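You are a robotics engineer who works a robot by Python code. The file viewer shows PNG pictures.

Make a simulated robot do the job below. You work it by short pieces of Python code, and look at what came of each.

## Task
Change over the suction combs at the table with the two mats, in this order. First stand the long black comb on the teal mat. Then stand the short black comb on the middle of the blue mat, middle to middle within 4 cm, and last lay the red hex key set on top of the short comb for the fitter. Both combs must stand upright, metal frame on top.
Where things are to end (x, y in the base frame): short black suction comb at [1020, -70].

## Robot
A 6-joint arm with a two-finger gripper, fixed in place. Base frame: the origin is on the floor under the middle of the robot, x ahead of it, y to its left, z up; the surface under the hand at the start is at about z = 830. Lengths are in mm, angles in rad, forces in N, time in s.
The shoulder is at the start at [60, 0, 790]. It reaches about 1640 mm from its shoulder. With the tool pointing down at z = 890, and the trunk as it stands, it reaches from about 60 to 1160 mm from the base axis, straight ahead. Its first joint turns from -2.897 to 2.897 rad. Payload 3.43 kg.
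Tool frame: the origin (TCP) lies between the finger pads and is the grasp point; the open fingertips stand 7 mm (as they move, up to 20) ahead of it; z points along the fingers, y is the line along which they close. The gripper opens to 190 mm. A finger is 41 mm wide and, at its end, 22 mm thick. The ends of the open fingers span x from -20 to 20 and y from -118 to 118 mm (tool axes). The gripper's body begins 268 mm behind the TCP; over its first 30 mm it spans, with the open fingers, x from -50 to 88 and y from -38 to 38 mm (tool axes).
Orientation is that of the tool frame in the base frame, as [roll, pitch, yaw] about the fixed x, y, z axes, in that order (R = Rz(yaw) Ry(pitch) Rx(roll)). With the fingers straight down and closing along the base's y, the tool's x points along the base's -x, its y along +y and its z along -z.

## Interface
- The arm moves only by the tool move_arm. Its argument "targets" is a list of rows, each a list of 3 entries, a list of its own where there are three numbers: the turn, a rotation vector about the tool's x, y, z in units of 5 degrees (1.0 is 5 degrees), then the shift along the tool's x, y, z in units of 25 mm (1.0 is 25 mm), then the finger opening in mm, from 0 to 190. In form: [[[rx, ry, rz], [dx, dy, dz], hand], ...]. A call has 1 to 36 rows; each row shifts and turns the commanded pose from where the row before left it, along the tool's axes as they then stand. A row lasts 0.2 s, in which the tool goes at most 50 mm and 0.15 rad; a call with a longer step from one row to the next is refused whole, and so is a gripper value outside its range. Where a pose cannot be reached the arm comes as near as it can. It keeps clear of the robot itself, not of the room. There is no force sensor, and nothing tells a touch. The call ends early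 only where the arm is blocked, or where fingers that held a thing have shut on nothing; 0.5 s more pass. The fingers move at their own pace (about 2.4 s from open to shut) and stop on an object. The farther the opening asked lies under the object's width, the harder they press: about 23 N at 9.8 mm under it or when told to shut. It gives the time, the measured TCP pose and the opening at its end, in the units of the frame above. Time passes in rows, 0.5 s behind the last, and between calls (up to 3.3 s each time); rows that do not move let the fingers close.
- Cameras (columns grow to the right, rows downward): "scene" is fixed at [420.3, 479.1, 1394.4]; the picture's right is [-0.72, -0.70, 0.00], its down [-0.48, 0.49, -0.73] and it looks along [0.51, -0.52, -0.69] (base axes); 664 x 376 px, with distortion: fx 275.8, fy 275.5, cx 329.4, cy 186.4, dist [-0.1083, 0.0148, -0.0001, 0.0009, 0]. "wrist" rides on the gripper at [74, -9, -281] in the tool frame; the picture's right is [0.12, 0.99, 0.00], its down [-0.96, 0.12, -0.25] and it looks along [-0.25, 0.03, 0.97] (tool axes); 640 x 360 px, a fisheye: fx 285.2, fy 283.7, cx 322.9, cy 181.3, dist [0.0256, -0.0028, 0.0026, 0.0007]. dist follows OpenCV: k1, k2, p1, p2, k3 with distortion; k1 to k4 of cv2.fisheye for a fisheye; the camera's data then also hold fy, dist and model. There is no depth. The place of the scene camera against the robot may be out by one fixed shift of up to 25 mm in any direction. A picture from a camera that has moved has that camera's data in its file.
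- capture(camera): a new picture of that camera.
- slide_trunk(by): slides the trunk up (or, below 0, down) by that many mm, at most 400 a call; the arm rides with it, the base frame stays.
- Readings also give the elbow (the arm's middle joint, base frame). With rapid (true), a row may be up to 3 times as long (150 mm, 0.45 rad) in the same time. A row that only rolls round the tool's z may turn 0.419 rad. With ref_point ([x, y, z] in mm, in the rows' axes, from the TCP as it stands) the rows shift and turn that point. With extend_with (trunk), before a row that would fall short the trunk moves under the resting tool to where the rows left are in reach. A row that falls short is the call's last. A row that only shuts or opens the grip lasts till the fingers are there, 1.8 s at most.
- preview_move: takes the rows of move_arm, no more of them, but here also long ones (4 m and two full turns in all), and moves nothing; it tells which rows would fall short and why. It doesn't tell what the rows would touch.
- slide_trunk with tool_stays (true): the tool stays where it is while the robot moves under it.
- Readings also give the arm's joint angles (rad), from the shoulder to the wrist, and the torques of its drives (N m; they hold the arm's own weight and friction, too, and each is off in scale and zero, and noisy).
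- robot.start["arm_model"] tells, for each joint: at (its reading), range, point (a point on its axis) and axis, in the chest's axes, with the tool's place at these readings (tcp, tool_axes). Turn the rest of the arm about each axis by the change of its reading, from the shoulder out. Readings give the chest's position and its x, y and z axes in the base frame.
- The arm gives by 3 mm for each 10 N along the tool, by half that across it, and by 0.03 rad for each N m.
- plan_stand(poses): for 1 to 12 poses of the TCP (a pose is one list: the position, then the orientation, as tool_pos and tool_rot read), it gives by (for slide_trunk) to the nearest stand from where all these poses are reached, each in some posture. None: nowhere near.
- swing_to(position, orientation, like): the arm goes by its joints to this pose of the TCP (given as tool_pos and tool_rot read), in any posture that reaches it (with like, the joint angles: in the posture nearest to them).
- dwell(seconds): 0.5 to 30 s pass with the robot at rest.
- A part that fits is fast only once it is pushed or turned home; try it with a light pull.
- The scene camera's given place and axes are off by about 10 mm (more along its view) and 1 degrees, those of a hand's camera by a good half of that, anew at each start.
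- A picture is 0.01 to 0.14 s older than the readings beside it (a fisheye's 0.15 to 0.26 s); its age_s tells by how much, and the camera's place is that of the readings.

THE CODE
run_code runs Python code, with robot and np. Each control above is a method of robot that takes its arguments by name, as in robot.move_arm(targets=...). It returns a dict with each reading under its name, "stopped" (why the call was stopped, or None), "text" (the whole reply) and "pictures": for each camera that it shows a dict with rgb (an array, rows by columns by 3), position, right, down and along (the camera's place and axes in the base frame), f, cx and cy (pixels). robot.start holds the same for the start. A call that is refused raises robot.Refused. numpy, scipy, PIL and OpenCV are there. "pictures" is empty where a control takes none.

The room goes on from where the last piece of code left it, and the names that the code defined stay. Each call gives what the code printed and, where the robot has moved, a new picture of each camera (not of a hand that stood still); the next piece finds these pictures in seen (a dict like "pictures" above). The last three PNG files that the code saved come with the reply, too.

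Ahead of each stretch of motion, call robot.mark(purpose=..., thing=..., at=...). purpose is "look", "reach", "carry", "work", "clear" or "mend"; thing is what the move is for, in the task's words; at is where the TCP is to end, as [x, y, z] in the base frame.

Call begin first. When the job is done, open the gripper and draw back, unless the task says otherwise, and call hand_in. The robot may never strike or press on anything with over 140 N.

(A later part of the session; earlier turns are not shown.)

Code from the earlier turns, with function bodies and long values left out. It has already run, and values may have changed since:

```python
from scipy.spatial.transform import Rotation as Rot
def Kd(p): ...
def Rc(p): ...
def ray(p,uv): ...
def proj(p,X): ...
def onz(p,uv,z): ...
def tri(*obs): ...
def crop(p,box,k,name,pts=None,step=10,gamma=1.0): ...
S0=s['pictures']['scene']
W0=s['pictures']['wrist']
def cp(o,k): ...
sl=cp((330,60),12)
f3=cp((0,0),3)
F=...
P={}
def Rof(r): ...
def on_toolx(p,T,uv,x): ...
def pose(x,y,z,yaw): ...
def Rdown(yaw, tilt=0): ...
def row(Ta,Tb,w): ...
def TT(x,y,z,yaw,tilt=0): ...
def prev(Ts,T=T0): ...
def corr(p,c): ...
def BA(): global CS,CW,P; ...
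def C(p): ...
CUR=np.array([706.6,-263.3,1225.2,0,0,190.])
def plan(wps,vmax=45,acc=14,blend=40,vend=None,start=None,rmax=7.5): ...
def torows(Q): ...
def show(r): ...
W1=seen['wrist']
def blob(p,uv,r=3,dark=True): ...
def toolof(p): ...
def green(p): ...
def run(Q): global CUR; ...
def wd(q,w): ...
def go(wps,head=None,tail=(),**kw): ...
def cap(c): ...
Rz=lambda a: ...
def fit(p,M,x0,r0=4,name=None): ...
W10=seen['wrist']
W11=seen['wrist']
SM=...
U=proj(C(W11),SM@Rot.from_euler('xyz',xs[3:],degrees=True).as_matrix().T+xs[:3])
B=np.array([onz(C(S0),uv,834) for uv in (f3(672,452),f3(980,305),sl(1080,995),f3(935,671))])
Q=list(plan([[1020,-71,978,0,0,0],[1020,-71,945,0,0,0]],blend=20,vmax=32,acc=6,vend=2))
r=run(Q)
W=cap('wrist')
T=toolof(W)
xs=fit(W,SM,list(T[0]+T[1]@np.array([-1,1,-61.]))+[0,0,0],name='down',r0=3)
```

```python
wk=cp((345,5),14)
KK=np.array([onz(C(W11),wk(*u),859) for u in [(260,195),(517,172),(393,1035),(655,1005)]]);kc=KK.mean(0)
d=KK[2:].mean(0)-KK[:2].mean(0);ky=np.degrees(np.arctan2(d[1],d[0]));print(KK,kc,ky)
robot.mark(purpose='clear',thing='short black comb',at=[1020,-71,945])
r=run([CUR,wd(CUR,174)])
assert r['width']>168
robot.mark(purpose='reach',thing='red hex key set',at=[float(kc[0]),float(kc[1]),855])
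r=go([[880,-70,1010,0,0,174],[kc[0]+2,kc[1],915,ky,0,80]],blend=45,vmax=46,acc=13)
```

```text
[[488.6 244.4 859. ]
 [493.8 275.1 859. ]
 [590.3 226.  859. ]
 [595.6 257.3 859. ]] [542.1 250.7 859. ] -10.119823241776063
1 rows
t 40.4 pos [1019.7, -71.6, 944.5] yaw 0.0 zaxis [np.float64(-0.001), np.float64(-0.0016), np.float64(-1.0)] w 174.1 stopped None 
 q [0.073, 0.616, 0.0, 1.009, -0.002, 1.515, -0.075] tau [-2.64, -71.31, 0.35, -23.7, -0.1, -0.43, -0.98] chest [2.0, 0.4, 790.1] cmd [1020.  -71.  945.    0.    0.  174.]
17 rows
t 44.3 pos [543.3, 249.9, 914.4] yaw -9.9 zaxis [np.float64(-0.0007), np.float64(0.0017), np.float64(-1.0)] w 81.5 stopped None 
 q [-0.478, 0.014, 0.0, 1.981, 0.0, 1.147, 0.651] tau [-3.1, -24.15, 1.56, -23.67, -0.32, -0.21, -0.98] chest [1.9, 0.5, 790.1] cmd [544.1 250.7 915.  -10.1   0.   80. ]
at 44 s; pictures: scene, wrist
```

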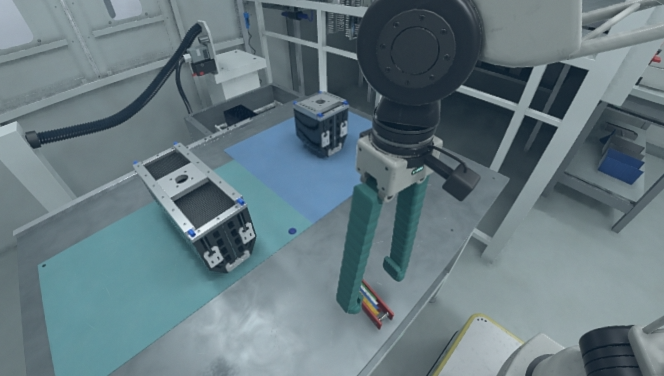

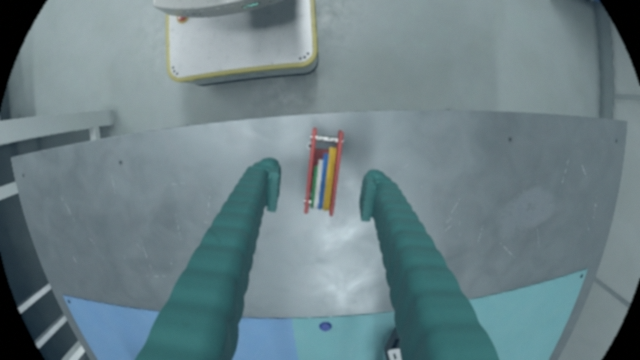

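```python
W13=seen['wrist'];T=toolof(W13);print(T[0])
crop(W13,(255,115,395,230),9,'a.png',pts=proj(C(W13),KK))
# table height from the screw seen in several views
u13=blob(W13,(120,162));u11=proj(C(W11),P['tscrew2'])[0]
print(u13,tri((C(W13),u13),(C(W0),F['tscrew2'][1])),tri((C(W13),u13),(C(W0),F['tscrew2'][1]),(C(W11),blob(W11,(206,91),2))))
print(tri((C(W13),(325,326)),(C(W10),(233,24)),(C(W1),(556.5,41.3))))
```

```text
[542.7 250.8 912.8]
(np.float64(120.09868194162846), np.float64(161.98117006756365)) (array([512.2, -46.8, 834.8]), [0.08900132013727738, 0.08900132013717041]) (array([511.8, -47.8, 836. ]), [1.4912273083170928, 0.9676829808883313, 2.2166841989909916])
(array([805.1, 243.3, 834. ]), [1.329443341505046, 1.4503508128695723, 0.6365170775530061])
at 44 s; pictures: a.png
```

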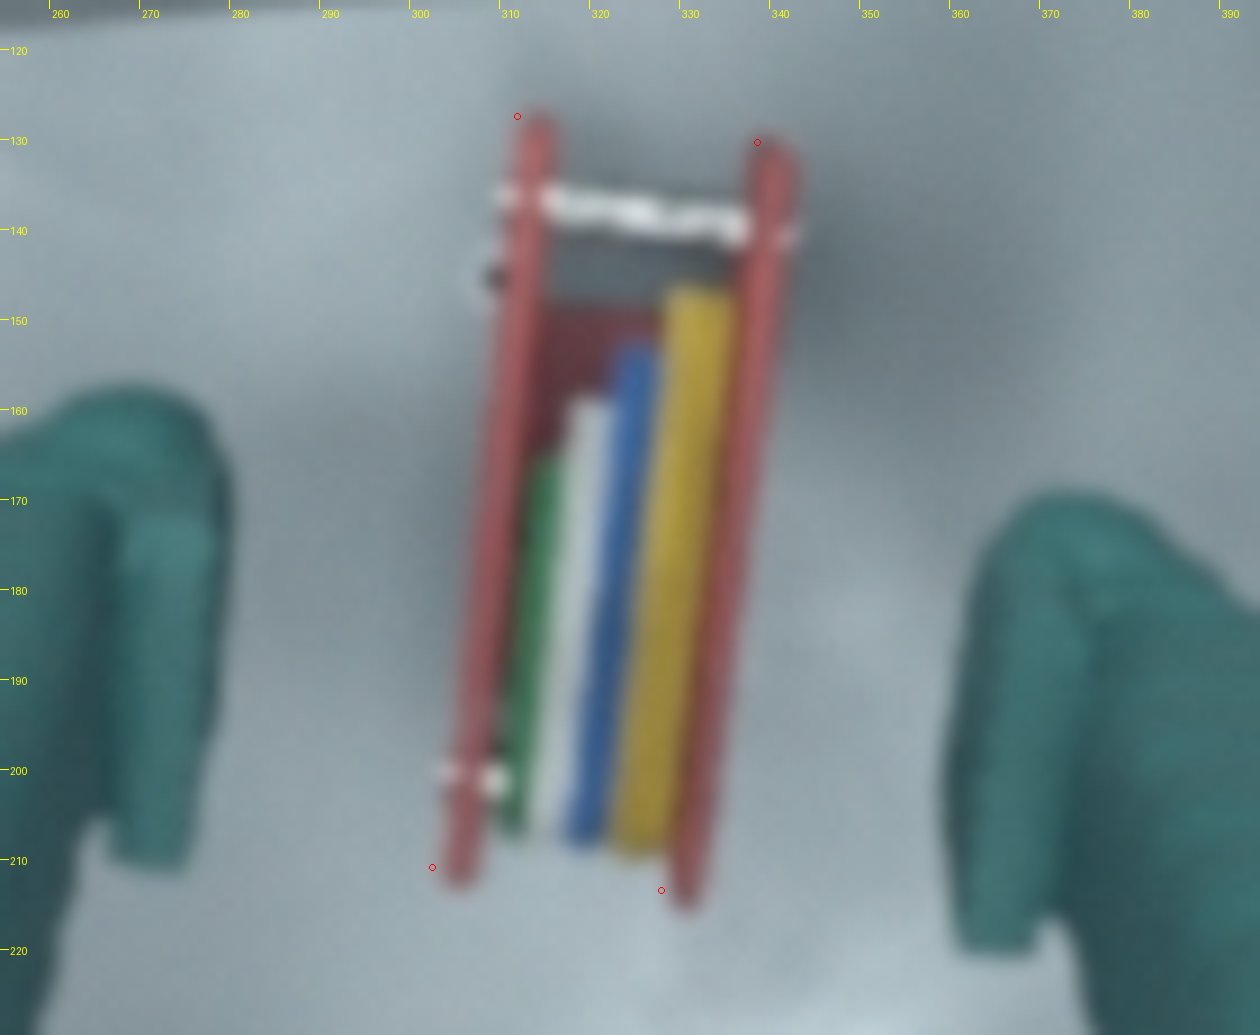

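```python
w13=cp((255,115),9)
K2=np.array([onz(C(W13),w13(*u),858) for u in [(539,115),(774,138),(459,885),(686,908)]]);kc=K2.mean(0)
d=K2[2:].mean(0)-K2[:2].mean(0);ky=np.degrees(np.arctan2(d[1],d[0]));print(kc,ky,T[1].T@(kc-T[0]))
g=kc+Rz(ky)@np.array([3,-.9,0]);print(g)
robot.mark(purpose='reach',thing='red hex key set',at=[float(g[0]),float(g[1]),857])
r=go([[g[0],g[1],857.5,ky,0,62]],tail=[0],vmax=24,acc=8)
W14=cap('wrist')
crop(W14,(255,115,395,250),7,'a.png')
```

```text
[543.6 253.6 858. ] -9.348381484713338 [-0.4  2.9 54.8]
[546.4 252.2 858. ]
7 rows
t 47.0 pos [545.0, 251.5, 856.6] yaw -9.3 zaxis [np.float64(0.0048), np.float64(-0.0014), np.float64(-1.0)] w 36.0 stopped None 
 q [-0.48, 0.049, 0.0, 2.061, -0.003, 1.03, 0.642] tau [-2.65, -26.37, -0.17, -22.34, -0.14, -0.48, -0.94] chest [1.9, 0.5, 790.2] cmd [546.4 252.2 857.5  -9.3   0.    0. ]
at 47 s; pictures: scene, wrist, a.png
```

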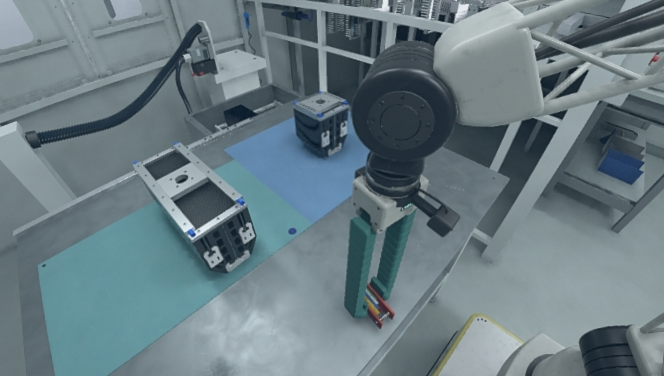

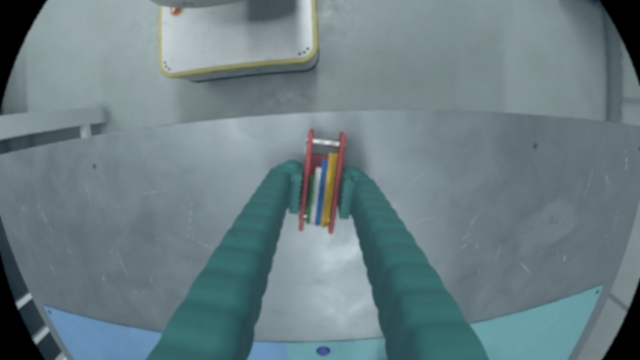

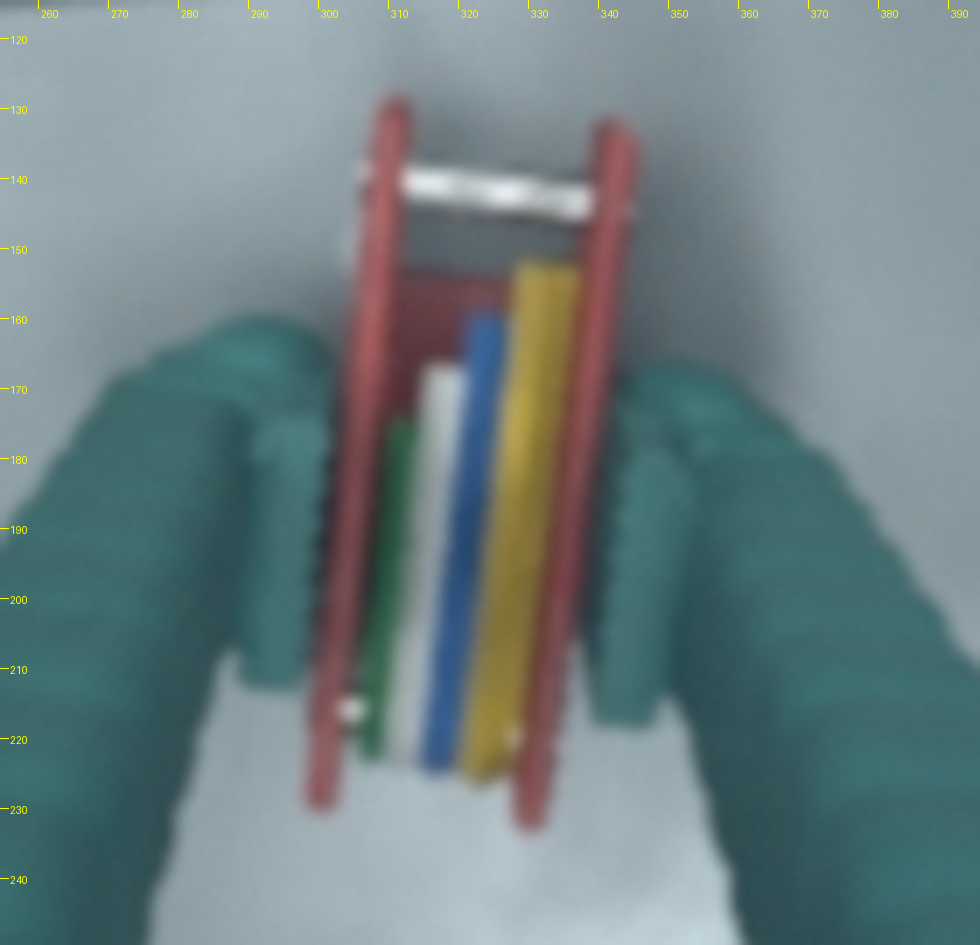

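```python
robot.mark(purpose='carry',thing='red hex key set',at=[1023,-69,1030])
r=go([[556,246,940,ky,0,0],[770,100,1066,-5,0,0],[1022,-70,1058,0,0,0]],blend=[45,120],vmax=44,acc=11,vend=8)
W15=cap('wrist');T=toolof(W15)
xs=fit(W15,SM[4:],[1021.5,-69,1007.5,0,0,0],name='short',r0=4)
U=proj(C(W15),SM@Rot.from_euler('xyz',xs[3:],degrees=True).as_matrix().T+xs[:3])
crop(W15,(255,105,395,250),7,'a.png',pts=U)
crop(cap('scene'),(275,50,370,165),10,'b.png',gamma=.8)
```

```text
20 rows
t 51.5 pos [1020.1, -70.5, 1058.7] yaw -0.0 zaxis [np.float64(-0.004), np.float64(0.0016), np.float64(-1.0)] w 36.0 stopped None 
 q [0.073, 0.661, 0.0, 0.696, 0.002, 1.785, -0.073] tau [-2.51, -74.34, -0.04, -23.23, -0.23, -0.32, -0.94] chest [2.0, 0.4, 790.1] cmd [1022.  -70. 1058.    0.    0.    0.]
short pose [1017.87, -68.06, 1020.82, -7.0, -29.13, 2.42] rms 93.24 in tool [ 1.6  2.5 36.1] tool [1019.5  -70.5 1056.9]
at 51 s; pictures: scene, wrist, a.png, b.png
```

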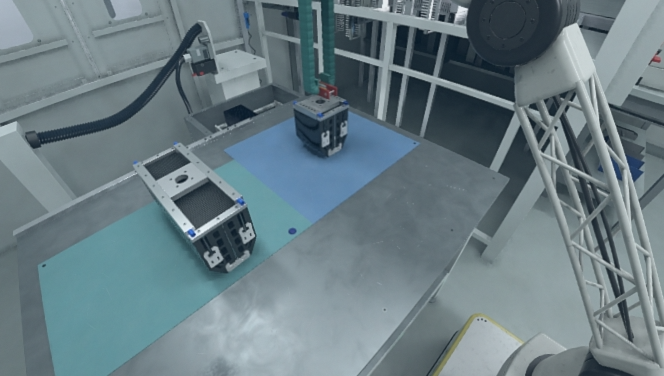

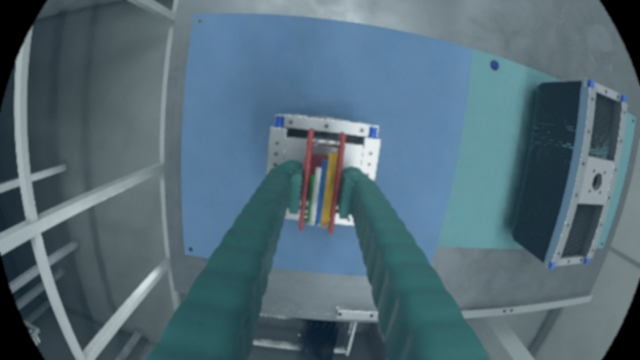

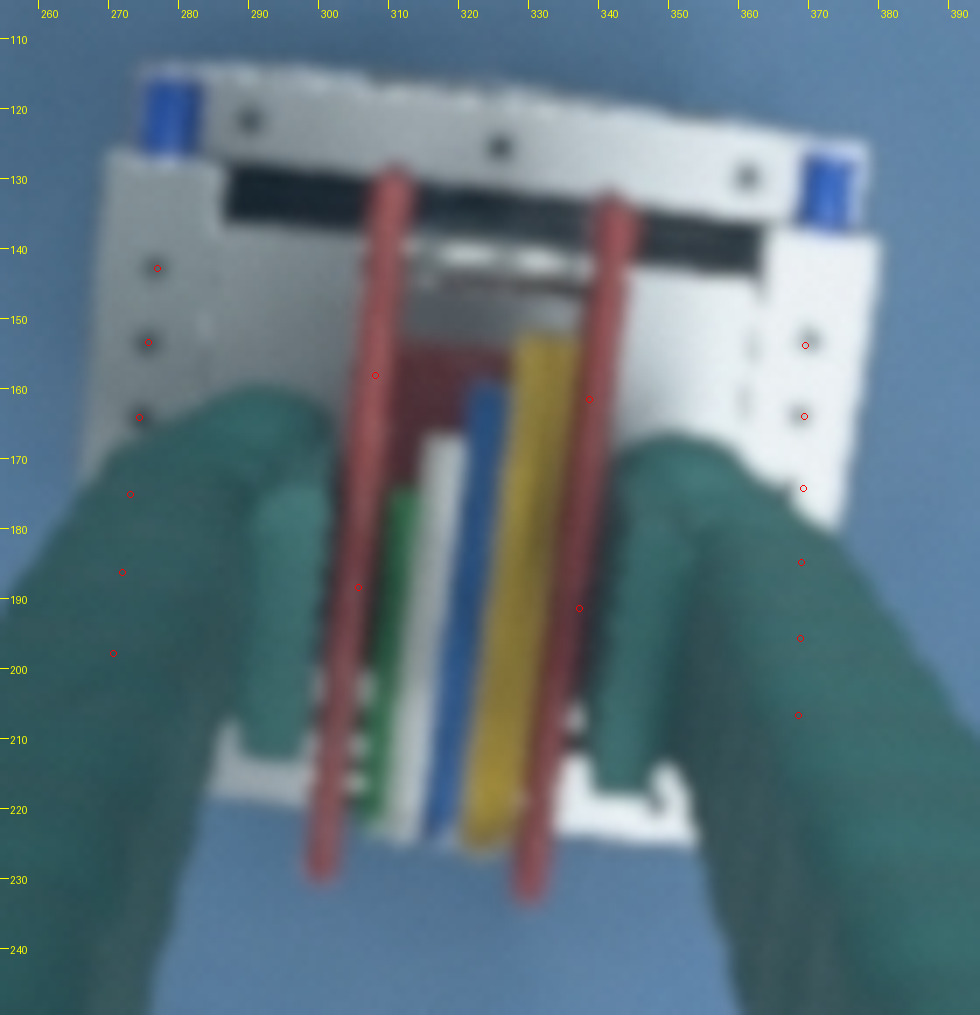

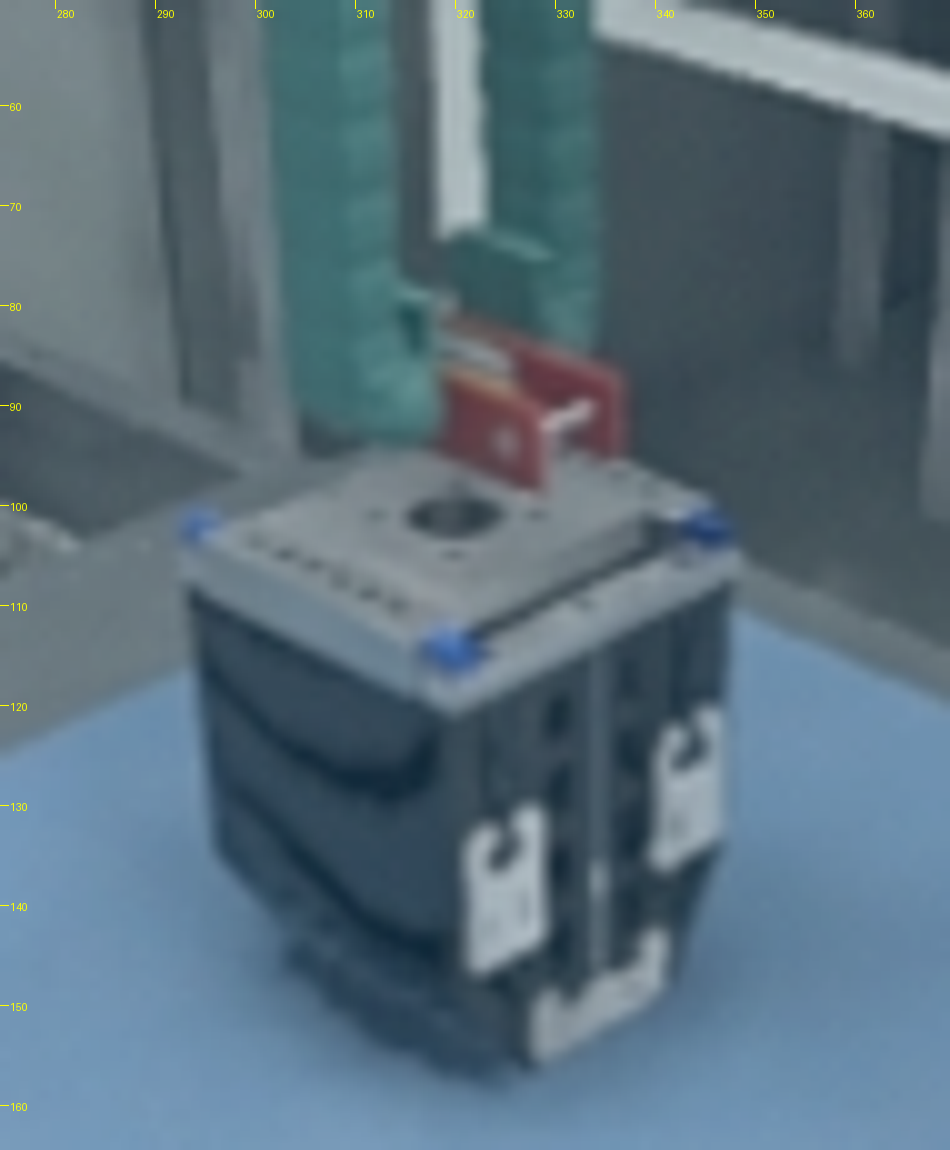

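```python
r=go([[1023,-70,1028,0,0,0]],vmax=10,acc=4,vend=2.5)
W16=cap('wrist')
crop(W16,(255,105,395,250),7,'a.png')
crop(cap('scene'),(275,50,370,165),10,'b.png',gamma=.8)
```

```text
7 rows
t 53.1 pos [1021.1, -70.4, 1029.6] yaw -0.0 zaxis [np.float64(0.002), np.float64(-0.0006), np.float64(-1.0)] w 36.0 stopped None 
 q [0.072, 0.644, 0.0, 0.791, 0.0, 1.707, -0.072] tau [-2.43, -69.73, 0.73, -23.45, 0.02, -0.31, -0.97] chest [1.9, 0.4, 790.2] cmd [1023.  -70. 1028.    0.    0.    0.]
at 53 s; pictures: scene, wrist, a.png, b.png
```

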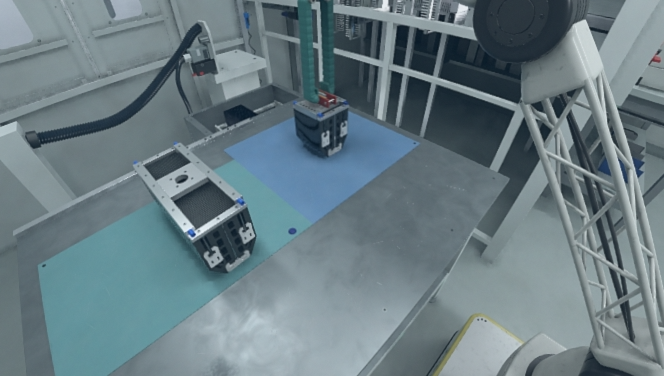

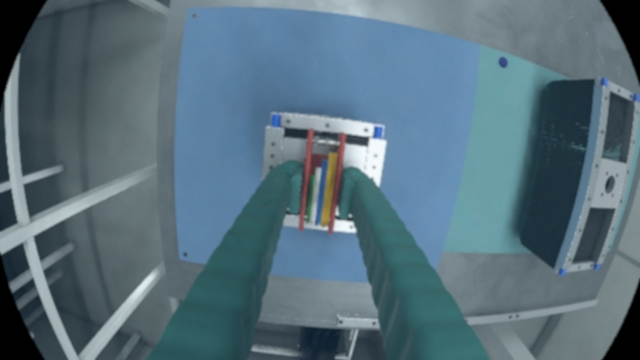

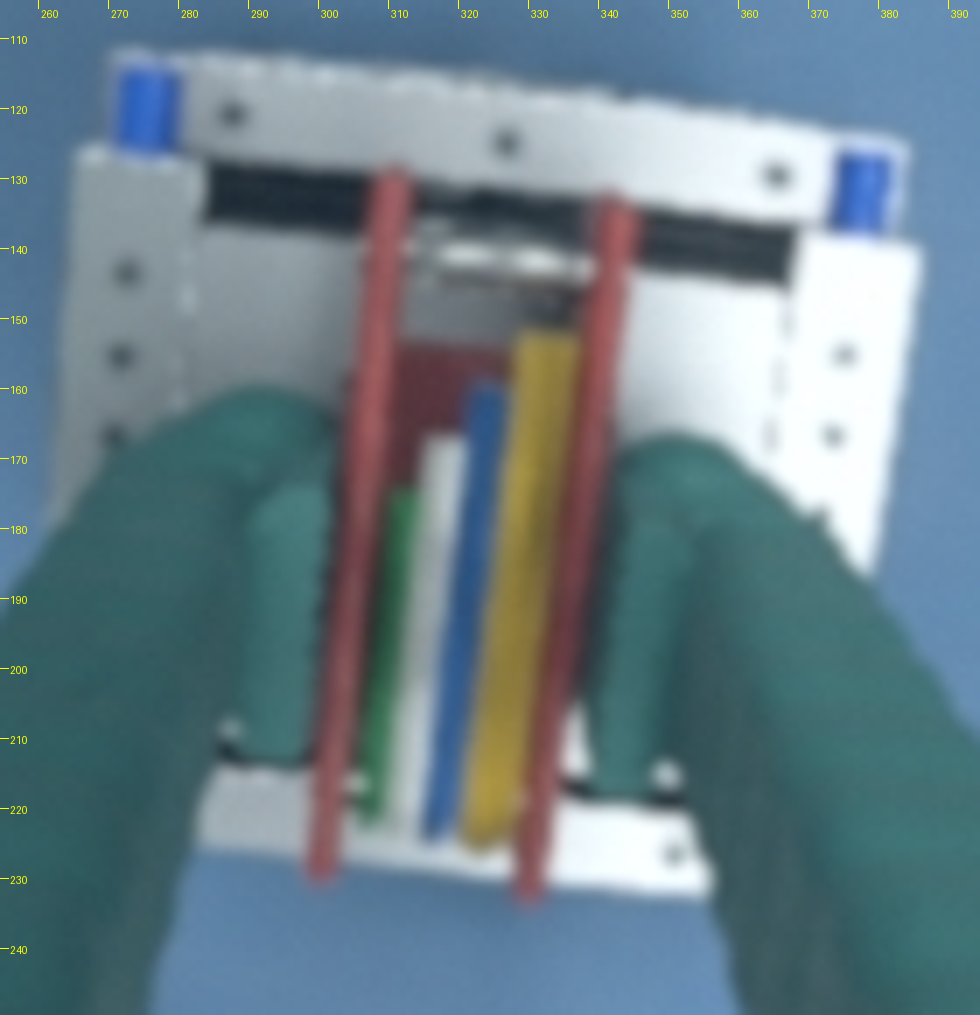

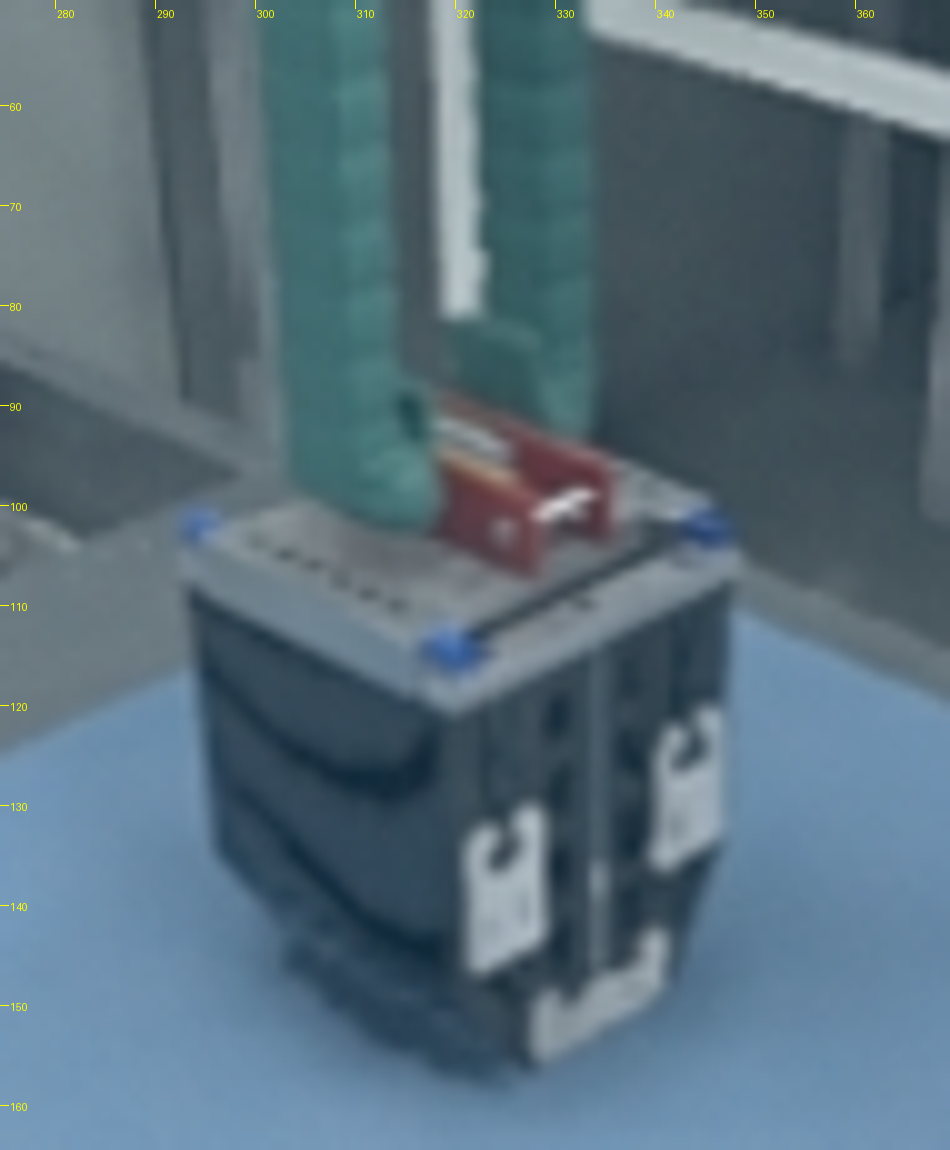

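```python
robot.mark(purpose='clear',thing='red hex key set',at=[890,-70,1150])
r=run([CUR,wd(CUR,80)])
assert r['width']>72
r=go([[1005,-70,1085,0,0,100],[890,-70,1150,0,0,130]],blend=30,vmax=40,acc=12)
```

```text
1 rows
t 54.3 pos [1021.7, -69.5, 1026.7] yaw -0.0 zaxis [np.float64(0.004), np.float64(-0.0026), np.float64(-1.0)] w 79.9 stopped None 
 q [0.072, 0.642, 0.0, 0.796, -0.002, 1.7, -0.072] tau [-1.86, -72.38, -0.72, -22.86, -0.18, -0.38, -0.91] chest [2.0, 0.4, 790.1] cmd [1023.  -70. 1028.    0.    0.   80.]
9 rows
t 56.6 pos [889.8, -72.0, 1148.6] yaw -0.0 zaxis [np.float64(0.0), np.float64(0.0016), np.float64(-1.0)] w 128.3 stopped None 
 q [0.087, 0.436, 0.0, 0.925, 0.002, 1.782, -0.086] tau [-2.17, -58.26, 0.34, -23.63, -0.26, -0.32, -0.87] chest [2.0, 0.4, 790.1] cmd [ 890.  -70. 1150.    0.    0.  130.]
at 57 s; pictures: scene, wrist
```

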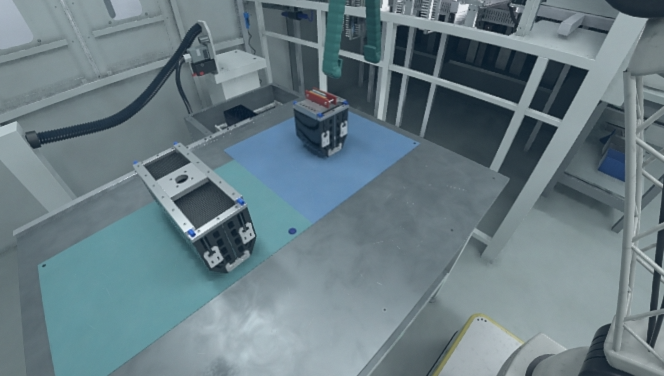

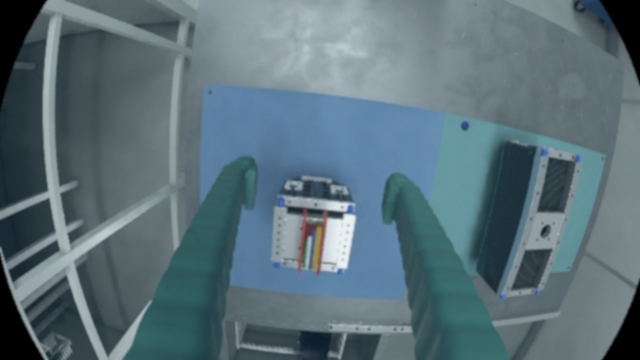

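```python
Wf=seen['wrist'];Sf=seen['scene']
sc=np.mean([onz(C(Wf),u,1002) for u in [(281,202),(351,209),(277,266),(340,271)]],0)
m=np.array([onz(C(W15),u,834) for u in [(192,14),(472,49),(184,254)]])
print('short',sc,'mat corners',m,'mat middle',(m[1]+m[2])/2,B.mean(0))
print('long pins',np.array([onz(C(Wf),u,1002) for u in [(544,152),(577,158),(504,295),(537,292)]]))
crop(Sf,(110,70,380,290),5,'a.png',gamma=.8)
```

```text
short [1025.1  -69.8 1002. ] mat corners [[ 781.6 -338.   834. ]
 [ 783.5  189.5  834. ]
 [1268.2 -337.   834. ]] mat middle [1025.8  -73.7  834. ] [1026.   -71.5  834. ]
long pins [[ 822.4  340.4 1002. ]
 [ 818.1  445.5 1002. ]
 [1135.3  355.9 1002. ]
 [1134.8  461.9 1002. ]]
at 57 s; pictures: a.png
```

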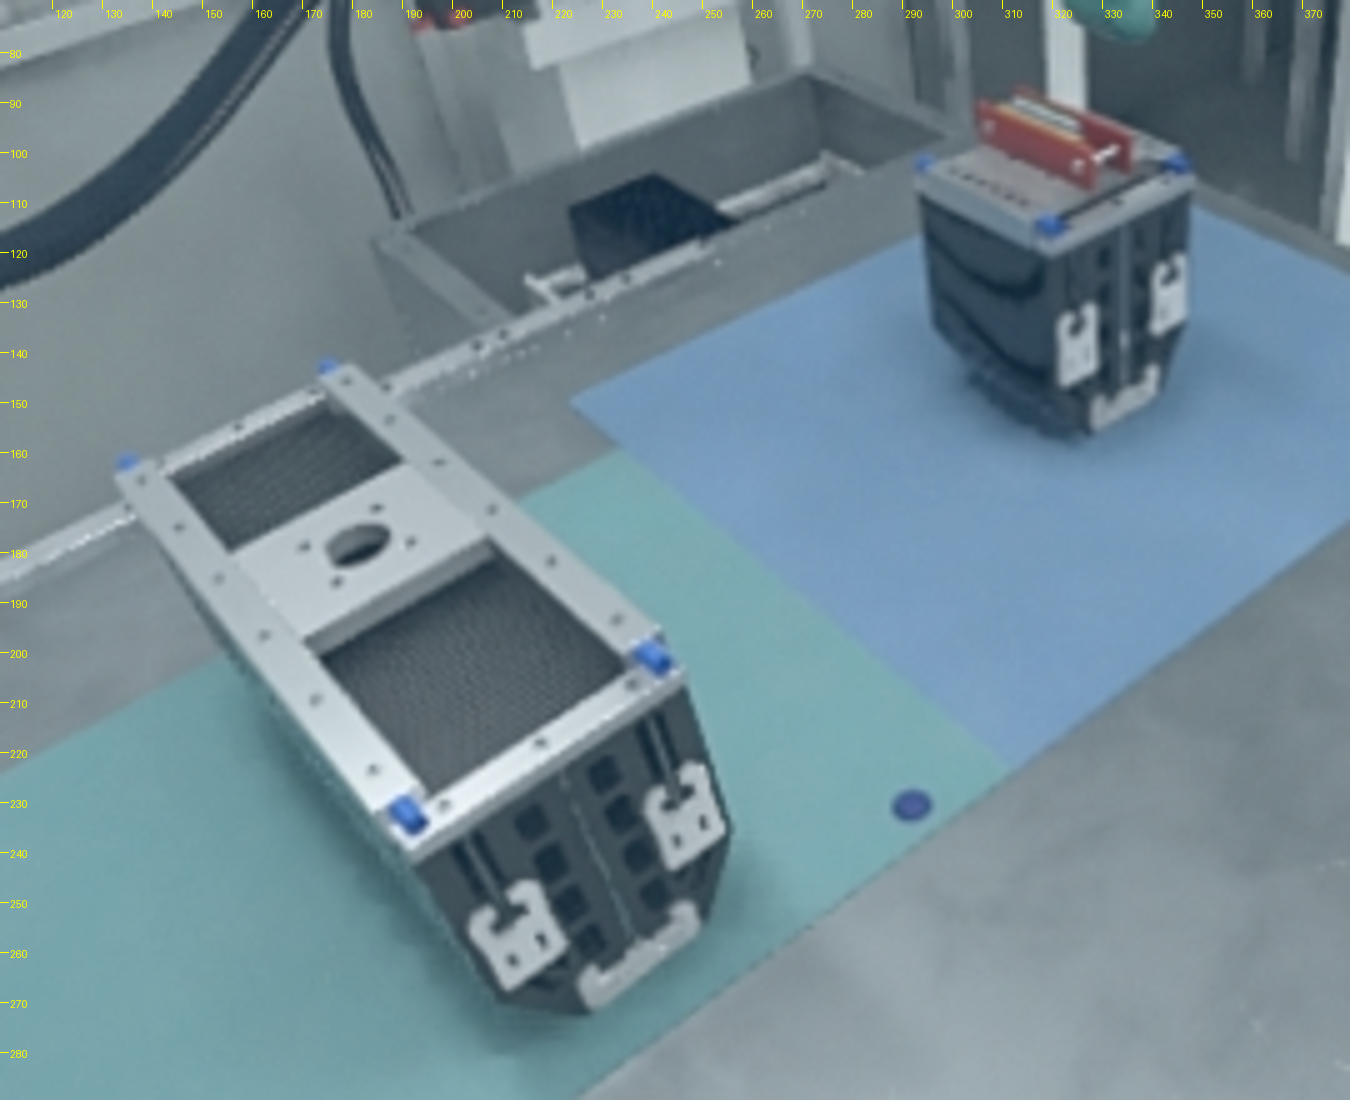

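Request:
hand_in()

```text
Handed in.
```

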